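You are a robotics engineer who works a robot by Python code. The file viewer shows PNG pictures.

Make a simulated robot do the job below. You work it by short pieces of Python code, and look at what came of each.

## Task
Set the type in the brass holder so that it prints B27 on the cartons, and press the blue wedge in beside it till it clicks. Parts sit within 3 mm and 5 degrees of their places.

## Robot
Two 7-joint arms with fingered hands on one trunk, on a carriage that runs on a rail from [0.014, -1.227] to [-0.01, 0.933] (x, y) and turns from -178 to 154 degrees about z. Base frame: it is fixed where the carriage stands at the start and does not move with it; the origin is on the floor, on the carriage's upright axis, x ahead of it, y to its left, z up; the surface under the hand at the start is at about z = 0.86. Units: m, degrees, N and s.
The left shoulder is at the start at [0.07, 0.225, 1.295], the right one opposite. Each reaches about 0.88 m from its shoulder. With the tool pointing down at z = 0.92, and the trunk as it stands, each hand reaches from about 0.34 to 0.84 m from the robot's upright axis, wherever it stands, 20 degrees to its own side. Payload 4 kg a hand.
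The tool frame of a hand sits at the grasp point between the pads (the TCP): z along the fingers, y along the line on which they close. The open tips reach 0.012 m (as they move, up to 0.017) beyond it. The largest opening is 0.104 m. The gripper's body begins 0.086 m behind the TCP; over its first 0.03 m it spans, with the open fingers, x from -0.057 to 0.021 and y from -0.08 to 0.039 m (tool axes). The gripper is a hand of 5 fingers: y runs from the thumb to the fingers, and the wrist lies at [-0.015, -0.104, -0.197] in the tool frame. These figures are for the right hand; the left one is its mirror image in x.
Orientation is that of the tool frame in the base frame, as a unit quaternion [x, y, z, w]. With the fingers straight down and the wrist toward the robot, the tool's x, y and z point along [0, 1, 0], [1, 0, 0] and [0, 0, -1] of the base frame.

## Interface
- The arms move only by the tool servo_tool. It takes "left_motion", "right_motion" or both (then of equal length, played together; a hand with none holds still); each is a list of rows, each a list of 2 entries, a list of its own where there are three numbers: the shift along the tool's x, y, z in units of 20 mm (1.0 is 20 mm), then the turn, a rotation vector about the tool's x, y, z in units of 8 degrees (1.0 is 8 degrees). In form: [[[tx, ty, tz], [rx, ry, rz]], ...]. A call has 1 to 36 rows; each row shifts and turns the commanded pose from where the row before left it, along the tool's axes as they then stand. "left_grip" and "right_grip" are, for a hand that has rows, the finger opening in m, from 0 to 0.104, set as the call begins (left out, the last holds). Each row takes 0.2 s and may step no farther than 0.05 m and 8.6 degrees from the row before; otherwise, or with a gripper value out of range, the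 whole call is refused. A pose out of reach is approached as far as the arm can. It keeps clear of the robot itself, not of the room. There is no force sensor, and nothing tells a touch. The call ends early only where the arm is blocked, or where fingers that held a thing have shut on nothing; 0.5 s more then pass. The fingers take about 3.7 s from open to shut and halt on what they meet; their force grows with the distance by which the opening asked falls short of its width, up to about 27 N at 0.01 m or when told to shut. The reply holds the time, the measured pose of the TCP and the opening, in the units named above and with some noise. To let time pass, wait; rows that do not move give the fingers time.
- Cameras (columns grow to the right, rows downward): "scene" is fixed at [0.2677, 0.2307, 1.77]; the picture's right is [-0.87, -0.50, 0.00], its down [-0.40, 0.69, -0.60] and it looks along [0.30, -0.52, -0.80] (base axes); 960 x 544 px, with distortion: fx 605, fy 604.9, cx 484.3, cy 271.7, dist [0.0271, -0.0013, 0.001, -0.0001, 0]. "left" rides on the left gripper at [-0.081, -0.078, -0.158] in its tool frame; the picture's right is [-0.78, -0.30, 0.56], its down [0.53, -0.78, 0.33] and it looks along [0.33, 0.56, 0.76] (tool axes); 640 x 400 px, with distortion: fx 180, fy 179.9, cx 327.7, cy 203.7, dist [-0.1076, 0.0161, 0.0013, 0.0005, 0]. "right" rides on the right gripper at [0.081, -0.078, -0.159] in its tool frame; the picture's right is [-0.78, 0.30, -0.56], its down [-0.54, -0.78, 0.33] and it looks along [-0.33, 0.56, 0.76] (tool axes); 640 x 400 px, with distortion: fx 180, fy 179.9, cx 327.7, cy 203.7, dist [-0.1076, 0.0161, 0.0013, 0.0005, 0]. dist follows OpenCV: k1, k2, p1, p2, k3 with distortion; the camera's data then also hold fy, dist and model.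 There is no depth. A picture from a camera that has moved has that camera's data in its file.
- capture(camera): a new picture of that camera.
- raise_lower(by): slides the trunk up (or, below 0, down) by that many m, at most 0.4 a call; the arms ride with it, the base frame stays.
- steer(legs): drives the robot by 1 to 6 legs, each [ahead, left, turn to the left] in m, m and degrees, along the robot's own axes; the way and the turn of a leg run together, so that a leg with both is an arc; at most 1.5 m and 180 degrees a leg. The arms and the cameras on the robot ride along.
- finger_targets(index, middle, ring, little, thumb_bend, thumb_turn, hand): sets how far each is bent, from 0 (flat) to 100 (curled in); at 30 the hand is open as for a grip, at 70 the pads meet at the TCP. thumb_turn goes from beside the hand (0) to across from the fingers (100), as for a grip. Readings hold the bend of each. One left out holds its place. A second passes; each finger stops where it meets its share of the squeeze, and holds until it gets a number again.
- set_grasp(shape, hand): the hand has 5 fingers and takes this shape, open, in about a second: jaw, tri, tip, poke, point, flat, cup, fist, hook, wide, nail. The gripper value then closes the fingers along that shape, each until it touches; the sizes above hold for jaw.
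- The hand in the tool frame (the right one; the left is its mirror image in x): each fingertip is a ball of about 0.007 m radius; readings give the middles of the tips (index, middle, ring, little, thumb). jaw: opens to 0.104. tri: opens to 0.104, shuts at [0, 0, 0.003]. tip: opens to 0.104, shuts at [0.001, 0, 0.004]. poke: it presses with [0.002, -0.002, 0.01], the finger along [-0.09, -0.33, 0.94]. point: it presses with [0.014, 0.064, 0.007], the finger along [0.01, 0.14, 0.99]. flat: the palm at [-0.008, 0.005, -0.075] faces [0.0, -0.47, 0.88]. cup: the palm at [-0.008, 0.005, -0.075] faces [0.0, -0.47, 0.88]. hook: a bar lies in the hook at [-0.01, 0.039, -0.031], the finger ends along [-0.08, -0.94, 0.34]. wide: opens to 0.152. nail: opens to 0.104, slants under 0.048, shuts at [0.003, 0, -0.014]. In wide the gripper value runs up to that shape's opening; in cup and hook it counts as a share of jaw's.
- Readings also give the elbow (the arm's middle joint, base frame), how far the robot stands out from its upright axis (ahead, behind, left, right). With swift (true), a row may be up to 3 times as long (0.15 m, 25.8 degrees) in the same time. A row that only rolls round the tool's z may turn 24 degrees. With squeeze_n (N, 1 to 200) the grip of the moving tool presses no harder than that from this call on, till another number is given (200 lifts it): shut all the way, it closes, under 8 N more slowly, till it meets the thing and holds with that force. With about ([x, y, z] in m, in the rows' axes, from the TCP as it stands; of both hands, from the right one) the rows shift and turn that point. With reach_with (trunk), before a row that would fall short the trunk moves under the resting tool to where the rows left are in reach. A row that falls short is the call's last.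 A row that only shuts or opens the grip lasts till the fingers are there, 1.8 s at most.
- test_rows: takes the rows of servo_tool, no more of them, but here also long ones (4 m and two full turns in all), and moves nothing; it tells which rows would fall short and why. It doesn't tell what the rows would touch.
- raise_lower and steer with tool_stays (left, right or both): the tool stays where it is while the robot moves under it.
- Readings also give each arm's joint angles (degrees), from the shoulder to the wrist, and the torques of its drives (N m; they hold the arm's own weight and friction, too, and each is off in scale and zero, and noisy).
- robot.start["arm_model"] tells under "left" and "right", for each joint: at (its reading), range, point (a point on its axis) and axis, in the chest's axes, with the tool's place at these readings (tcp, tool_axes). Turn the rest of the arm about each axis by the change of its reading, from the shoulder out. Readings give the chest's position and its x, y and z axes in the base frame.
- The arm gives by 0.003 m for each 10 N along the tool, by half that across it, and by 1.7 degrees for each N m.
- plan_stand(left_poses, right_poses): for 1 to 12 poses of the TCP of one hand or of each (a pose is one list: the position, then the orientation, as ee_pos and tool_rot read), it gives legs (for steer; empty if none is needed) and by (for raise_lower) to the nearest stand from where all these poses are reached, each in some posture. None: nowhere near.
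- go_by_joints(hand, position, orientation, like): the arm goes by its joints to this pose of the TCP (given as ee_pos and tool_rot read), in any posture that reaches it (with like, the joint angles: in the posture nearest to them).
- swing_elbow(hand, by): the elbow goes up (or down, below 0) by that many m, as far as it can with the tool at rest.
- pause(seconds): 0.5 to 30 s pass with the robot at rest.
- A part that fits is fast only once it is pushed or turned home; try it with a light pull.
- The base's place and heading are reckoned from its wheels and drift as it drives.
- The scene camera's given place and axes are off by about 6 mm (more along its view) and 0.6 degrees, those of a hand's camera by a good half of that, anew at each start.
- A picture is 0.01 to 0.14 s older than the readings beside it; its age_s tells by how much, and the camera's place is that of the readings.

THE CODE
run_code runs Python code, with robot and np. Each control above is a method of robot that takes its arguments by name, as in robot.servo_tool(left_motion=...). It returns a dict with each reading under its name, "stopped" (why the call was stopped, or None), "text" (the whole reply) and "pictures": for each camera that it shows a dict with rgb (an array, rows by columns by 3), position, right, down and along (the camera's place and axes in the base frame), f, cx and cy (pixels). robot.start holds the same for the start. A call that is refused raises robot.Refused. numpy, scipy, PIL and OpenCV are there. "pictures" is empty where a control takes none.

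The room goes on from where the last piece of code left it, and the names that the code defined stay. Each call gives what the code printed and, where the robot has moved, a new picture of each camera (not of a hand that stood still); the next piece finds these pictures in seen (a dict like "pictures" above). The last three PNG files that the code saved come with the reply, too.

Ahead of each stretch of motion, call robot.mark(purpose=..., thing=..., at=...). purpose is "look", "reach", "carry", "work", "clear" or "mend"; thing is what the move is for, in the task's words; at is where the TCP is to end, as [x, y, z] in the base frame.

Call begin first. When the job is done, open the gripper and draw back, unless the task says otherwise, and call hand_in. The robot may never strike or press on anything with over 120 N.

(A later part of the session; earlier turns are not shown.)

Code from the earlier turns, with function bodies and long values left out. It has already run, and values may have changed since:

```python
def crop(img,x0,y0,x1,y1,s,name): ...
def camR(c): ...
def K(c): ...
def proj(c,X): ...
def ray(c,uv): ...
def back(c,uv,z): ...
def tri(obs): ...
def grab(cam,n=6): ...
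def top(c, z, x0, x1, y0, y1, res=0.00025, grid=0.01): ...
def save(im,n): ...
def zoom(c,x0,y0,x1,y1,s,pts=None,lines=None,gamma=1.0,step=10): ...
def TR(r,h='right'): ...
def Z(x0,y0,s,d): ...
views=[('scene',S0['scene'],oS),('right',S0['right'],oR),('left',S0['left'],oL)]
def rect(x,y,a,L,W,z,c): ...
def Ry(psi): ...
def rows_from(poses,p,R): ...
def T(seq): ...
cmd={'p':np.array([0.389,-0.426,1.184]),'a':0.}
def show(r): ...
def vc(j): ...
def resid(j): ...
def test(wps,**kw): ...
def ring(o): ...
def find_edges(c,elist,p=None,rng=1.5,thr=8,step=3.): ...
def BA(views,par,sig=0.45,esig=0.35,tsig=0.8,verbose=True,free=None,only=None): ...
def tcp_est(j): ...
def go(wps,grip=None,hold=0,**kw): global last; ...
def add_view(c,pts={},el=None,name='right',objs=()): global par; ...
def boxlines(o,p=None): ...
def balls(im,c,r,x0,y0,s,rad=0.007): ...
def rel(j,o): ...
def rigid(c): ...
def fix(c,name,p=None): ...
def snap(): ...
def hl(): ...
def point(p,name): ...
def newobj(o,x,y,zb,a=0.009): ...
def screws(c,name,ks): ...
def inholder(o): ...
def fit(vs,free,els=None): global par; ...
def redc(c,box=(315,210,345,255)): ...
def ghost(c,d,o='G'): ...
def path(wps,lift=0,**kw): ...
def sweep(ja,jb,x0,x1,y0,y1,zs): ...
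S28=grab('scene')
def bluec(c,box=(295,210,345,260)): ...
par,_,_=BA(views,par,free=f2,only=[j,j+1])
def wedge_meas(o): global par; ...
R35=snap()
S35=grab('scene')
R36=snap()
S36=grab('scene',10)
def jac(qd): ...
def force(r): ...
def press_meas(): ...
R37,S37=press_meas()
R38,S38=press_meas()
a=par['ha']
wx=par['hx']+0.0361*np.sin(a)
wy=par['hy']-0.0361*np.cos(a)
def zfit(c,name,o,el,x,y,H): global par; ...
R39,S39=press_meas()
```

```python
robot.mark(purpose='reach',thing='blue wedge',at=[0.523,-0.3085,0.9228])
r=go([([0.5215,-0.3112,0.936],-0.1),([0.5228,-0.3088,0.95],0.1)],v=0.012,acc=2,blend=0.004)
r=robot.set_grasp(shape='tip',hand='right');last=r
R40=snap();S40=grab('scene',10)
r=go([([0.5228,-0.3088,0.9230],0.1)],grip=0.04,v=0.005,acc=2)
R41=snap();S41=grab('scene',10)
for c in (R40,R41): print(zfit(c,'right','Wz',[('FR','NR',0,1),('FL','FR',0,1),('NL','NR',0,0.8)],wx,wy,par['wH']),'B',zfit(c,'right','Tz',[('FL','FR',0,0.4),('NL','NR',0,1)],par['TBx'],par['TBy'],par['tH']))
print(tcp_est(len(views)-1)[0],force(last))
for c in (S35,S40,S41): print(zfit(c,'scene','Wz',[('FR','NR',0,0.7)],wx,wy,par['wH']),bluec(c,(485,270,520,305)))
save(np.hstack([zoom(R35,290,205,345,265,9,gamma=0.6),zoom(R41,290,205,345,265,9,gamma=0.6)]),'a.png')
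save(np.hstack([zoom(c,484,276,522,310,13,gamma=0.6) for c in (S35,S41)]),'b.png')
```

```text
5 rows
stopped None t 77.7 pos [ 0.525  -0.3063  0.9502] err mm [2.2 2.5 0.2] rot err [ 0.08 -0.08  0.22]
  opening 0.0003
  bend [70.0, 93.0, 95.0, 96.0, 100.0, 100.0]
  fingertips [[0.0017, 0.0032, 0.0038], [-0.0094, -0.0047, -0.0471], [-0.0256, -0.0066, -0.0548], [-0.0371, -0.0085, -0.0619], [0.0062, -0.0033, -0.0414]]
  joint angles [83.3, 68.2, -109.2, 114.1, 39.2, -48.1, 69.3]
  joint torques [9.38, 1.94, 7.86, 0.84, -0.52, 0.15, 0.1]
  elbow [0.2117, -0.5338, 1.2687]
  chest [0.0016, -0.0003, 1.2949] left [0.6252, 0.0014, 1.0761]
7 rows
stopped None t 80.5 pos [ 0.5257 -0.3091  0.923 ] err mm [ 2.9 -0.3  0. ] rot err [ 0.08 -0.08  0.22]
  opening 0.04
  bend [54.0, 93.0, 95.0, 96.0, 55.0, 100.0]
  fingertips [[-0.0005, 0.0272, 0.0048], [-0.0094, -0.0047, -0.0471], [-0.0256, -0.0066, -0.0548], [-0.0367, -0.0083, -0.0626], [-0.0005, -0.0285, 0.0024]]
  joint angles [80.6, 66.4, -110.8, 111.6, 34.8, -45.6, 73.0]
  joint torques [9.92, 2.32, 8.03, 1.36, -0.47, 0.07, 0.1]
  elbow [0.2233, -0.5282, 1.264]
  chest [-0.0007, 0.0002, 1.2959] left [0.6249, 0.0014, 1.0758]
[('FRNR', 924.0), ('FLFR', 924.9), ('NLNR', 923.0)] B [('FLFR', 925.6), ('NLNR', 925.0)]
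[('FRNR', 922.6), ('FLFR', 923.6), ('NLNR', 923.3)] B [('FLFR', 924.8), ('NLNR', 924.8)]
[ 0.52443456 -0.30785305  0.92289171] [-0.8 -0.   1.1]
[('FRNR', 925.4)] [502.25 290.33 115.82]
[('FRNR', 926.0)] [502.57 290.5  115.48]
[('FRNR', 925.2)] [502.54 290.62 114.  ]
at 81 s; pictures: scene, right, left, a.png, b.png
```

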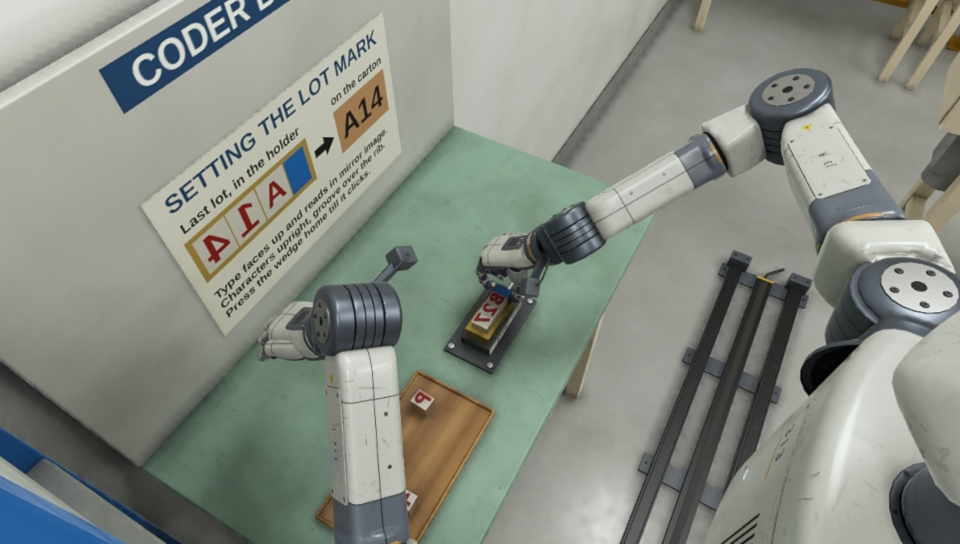

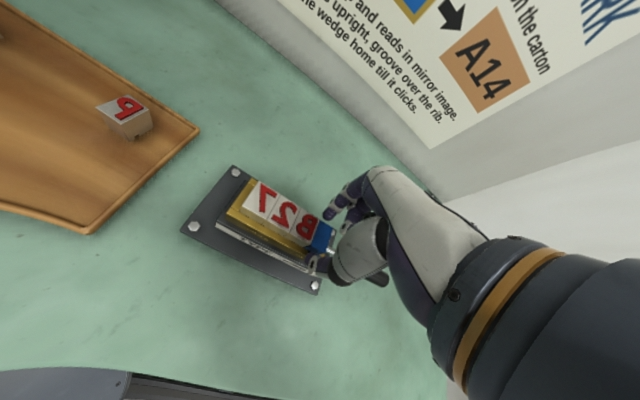

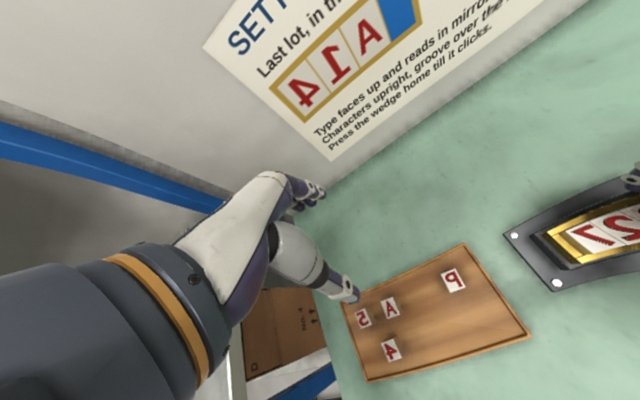

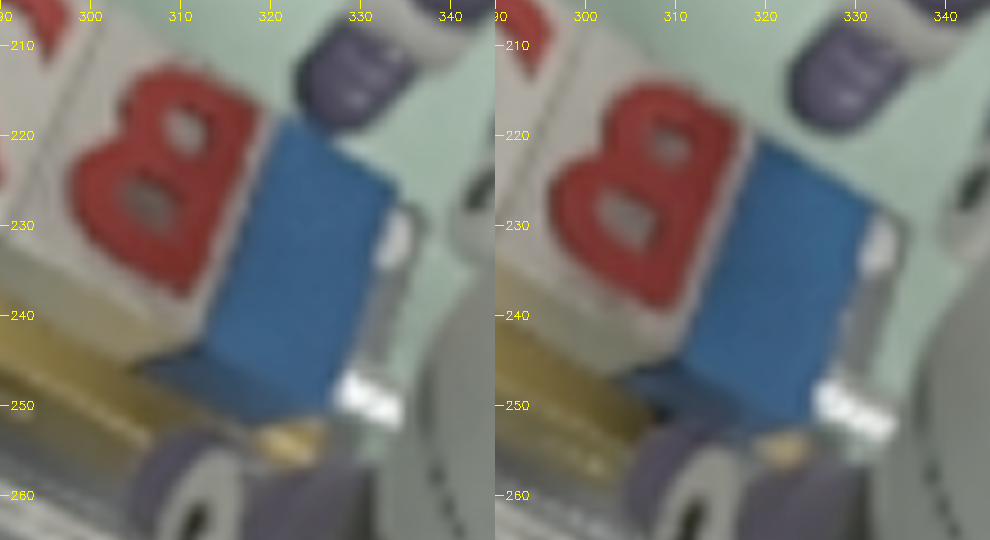

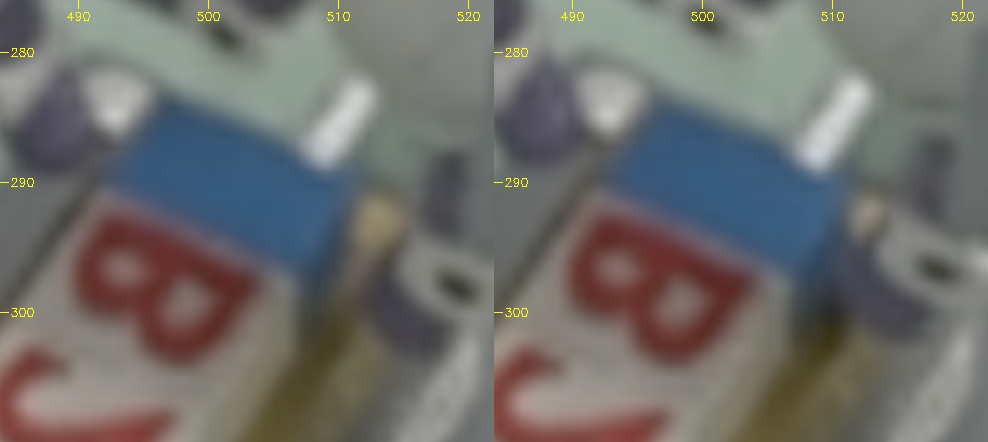

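```python
robot.mark(purpose='work',thing='blue wedge',at=[0.5228,-0.3088,0.927])
r=go([],grip=0.0,hold=1,squeeze_n=3)
R42=snap();S42=grab('scene',10);print(force(last))
ft=np.array(r['right_fingertips']);gap=ft[0,1]-ft[4,1];print(gap)
if gap<0.0445:
    r=go([(cmd['p']+[0,0,0.004],0.1)],v=0.0015,acc=1)
R43=snap();S43=grab('scene',10);print(force(last))
for c in (R42,R43):
    print(zfit(c,'right','Wz',[('FR','NR',0,0.8),('FL','FR',0,1),('NL','NR',0,0.5)],wx,wy,par['wH']),tcp_est(len(views)-1)[0].round(4))
for c in (S41,S42,S43): print(zfit(c,'scene','Wz',[('FR','NR',0,0.7)],wx,wy,par['wH']),bluec(c,(485,270,520,305)))
save(np.hstack([zoom(R42,290,205,345,265,9,gamma=0.6),zoom(R43,290,205,345,265,9,gamma=0.6)]),'a.png')
save(np.hstack([zoom(c,484,276,522,310,13,gamma=0.6) for c in (S42,S43)]),'b.png')
```

```text
1 rows
stopped None t 81.9 pos [ 0.5258 -0.3088  0.9232] err mm [3.  0.  0.2] rot err [ 0.08 -0.08  0.22]
  opening 0.0243
  bend [60.0, 95.0, 98.0, 98.0, 59.0, 100.0]
  fingertips [[0.0002, 0.018, 0.0039], [-0.0089, -0.0043, -0.0513], [-0.0254, -0.0074, -0.0592], [-0.0361, -0.0075, -0.0656], [0.0005, -0.0229, 0.003]]
  joint angles [80.6, 66.4, -110.8, 111.7, 34.8, -45.6, 73.0]
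  joint torques [9.93, 2.46, 7.75, 1.18, -0.46, 0.0, 0.07]
  elbow [0.2233, -0.5282, 1.264]
  chest [-0.0007, 0.0002, 1.2958] left [0.6249, 0.0015, 1.0757]
[-0.8 -0.4  0.8]
0.0409
3 rows
stopped None t 82.8 pos [ 0.525  -0.3089  0.9247] err mm [ 2.2 -0.1 -2.3] rot err [ 0.08 -0.08  0.22]
  opening 0.0232
  bend [60.0, 96.0, 98.0, 99.0, 59.0, 100.0]
  fingertips [[0.0005, 0.0189, 0.005], [-0.009, -0.004, -0.0526], [-0.0243, -0.0068, -0.0602], [-0.0362, -0.0068, -0.0662], [-0.0001, -0.0218, 0.0027]]
  joint angles [80.8, 66.7, -110.7, 112.1, 35.2, -45.9, 72.6]
  joint torques [11.55, 3.18, 9.33, 1.31, -0.62, 0.02, 0.07]
  elbow [0.2183, -0.5289, 1.2643]
  chest [0.0015, 0.0001, 1.2956] left [0.6256, 0.0005, 1.0756]
[-1.9 -1.3  5.6]
[('FRNR', 922.8), ('FLFR', 924.3), ('NLNR', 923.5)] [ 0.5245 -0.3076  0.9231]
[('FRNR', 922.8), ('FLFR', 924.4), ('NLNR', 923.7)] [ 0.5238 -0.3078  0.9251]
[('FRNR', 925.2)] [502.54 290.62 114.  ]
[('FRNR', 925.1)] [502.2  290.37 112.99]
[('FRNR', 925.2)] [502.04 290.31 112.15]
at 83 s; pictures: scene, right, a.png, b.png
```

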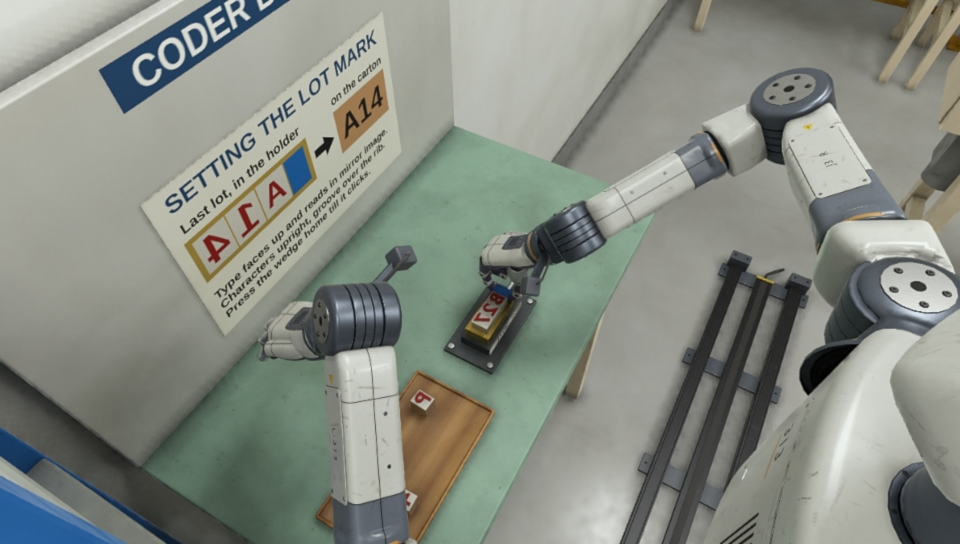

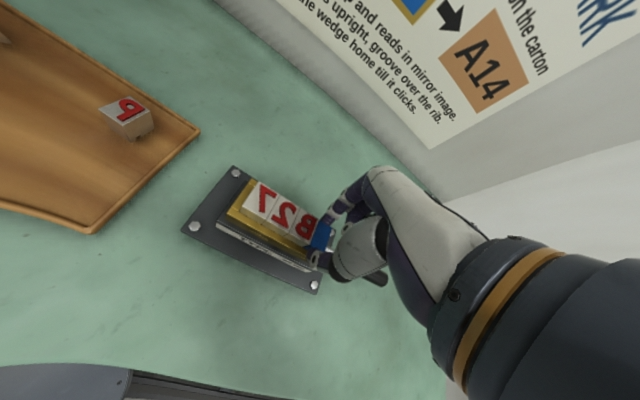

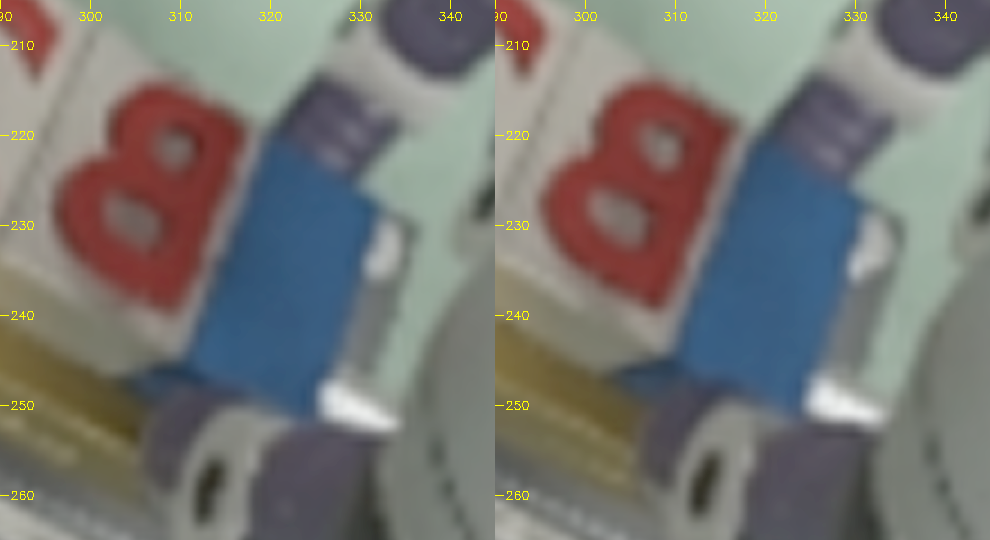

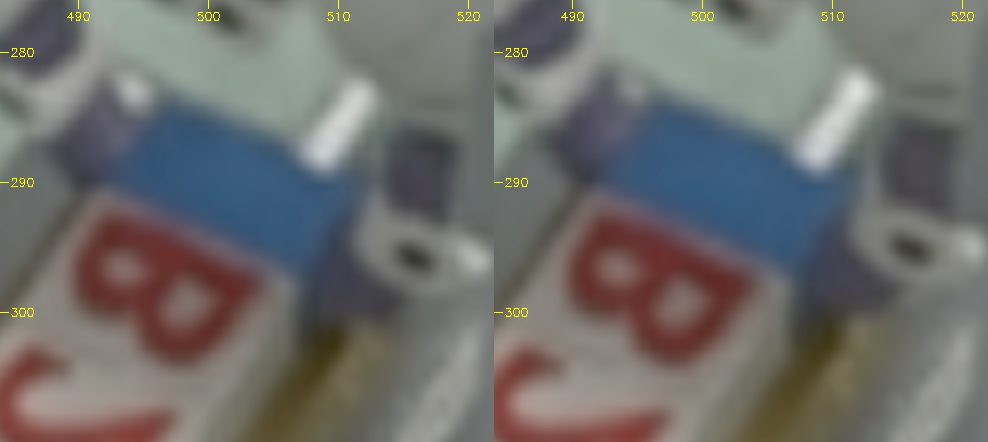

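```python
robot.mark(purpose='clear',thing='blue wedge',at=[0.45,-0.42,1.03])
r=go([],grip=0.042,hold=1,squeeze_n=200)
r=go([(cmd['p']+[0,0,0.05],0.1),([0.45,-0.42,1.03],0)],grip=0.08,v=0.03,blend=0.025)
R44=snap();S44=grab('scene',10);L44=grab('left')
save(np.hstack([top(fix(S44,'scene'),0.9245,0.485,0.565,-0.335,-0.205,res=0.00018,grid=0.02),top(fix(R44,'right'),0.9245,0.485,0.565,-0.335,-0.205,res=0.00018,grid=0.02)]),'a.png')
u=proj(fix(R44,'right'),[0.5225,-0.272,0.915]).round()
save(zoom(R44,u[0]-55,u[1]-45,u[0]+55,u[1]+45,9,gamma=0.75),'b.png')
for b in [(470,315,492,323),(480,302,500,311),(488,290,506,302)]: print(redc(S28,b).round(2),redc(S44,b).round(2))
```

```text
1 rows
stopped None t 84.2 pos [ 0.524  -0.3084  0.9282] err mm [1.2 0.4 1.2] rot err [ 0.08 -0.08  0.22]
  opening 0.0431
  bend [54.0, 93.0, 95.0, 96.0, 54.0, 100.0]
  fingertips [[-0.0007, 0.0285, 0.0038], [-0.0082, -0.0035, -0.0481], [-0.0248, -0.0078, -0.0557], [-0.0358, -0.0078, -0.0615], [0.0001, -0.0308, 0.0024]]
  joint angles [81.0, 66.8, -110.6, 112.2, 35.3, -45.9, 72.5]
  joint torques [9.32, 2.51, 7.78, 1.07, -0.48, 0.08, 0.14]
  elbow [0.2206, -0.5291, 1.2685]
  chest [0.0006, 0.0007, 1.2943] left [0.6252, 0.0007, 1.0758]
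9 rows
stopped None t 86.3 pos [ 0.4531 -0.4196  1.0282] err mm [ 3.1  0.4 -1.8] rot err [ 0.16 -0.16  0.32]
  opening 0.0796
  bend [39.0, 93.0, 95.0, 96.0, 39.0, 99.0]
  fingertips [[0.0002, 0.0468, 0.0041], [-0.0082, -0.0035, -0.0481], [-0.0246, -0.0078, -0.055], [-0.0358, -0.0078, -0.0615], [0.0004, -0.0483, 0.0028]]
  joint angles [90.4, 94.3, -103.7, 121.9, 60.4, -47.3, 38.7]
  joint torques [5.32, 1.41, 8.43, -0.19, -0.34, 0.35, 0.13]
  elbow [0.064, -0.566, 1.2899]
  chest [0.0005, 0.0007, 1.2943] left [0.6251, 0.0007, 1.0759]
[480.38 318.49] [480.38 318.5 ]
[490.08 307.25] [490.09 307.25]
[496.58 296.41] [496.16 297.23]
at 86 s; pictures: scene, right, a.png, b.png
```

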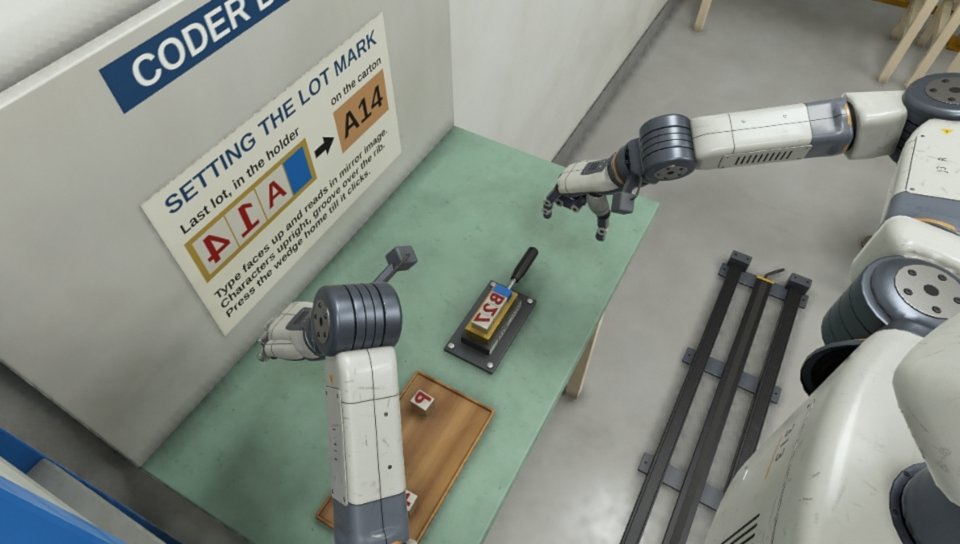

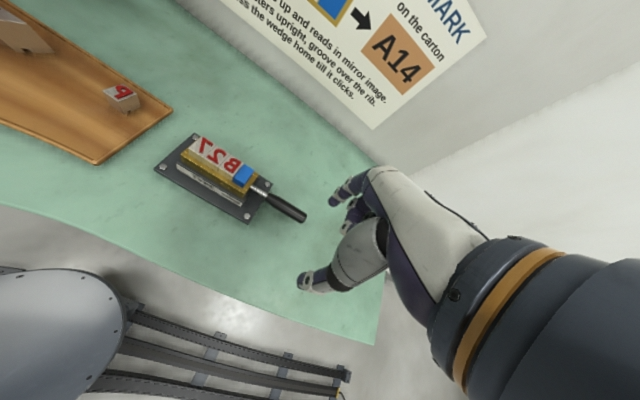

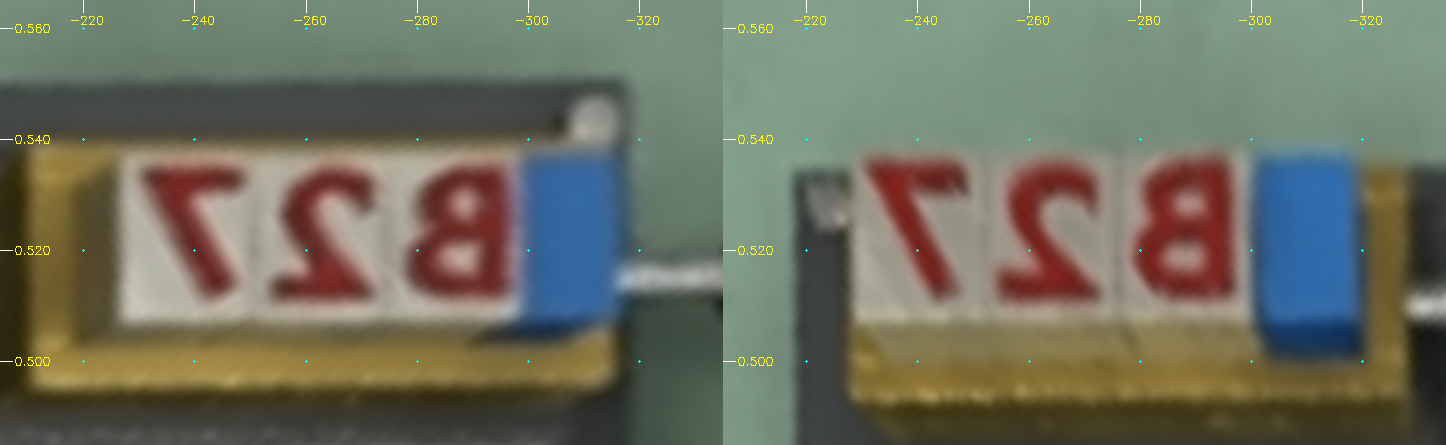

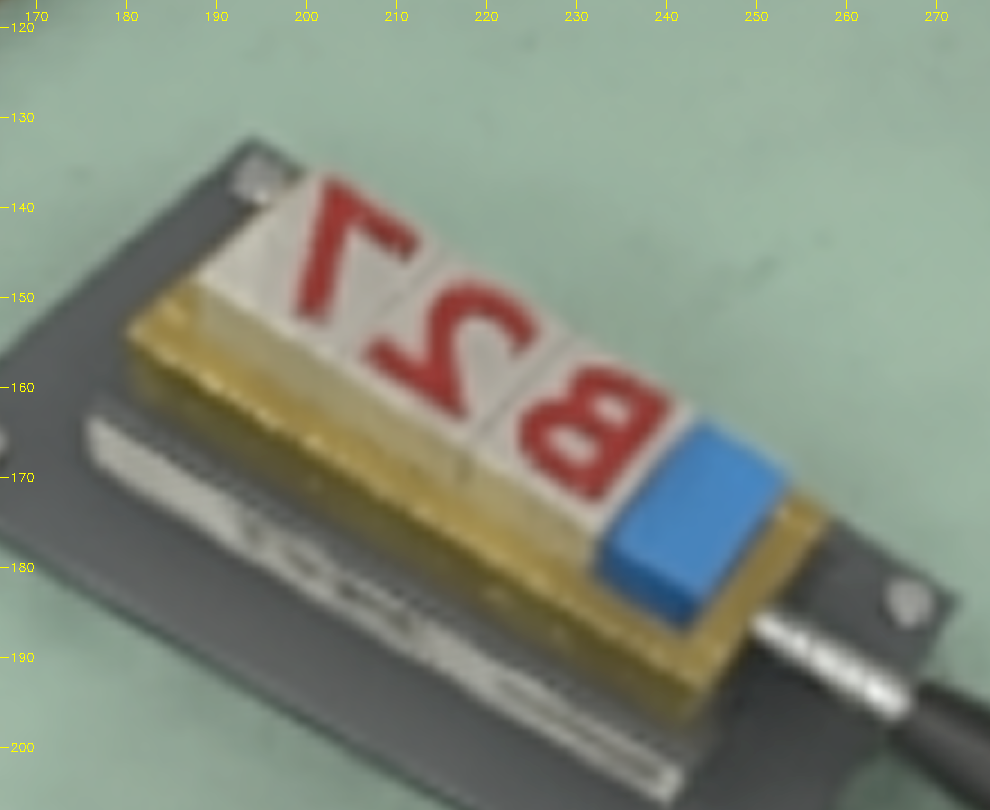

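Request:
hand_in()

```text
Handed in.
```

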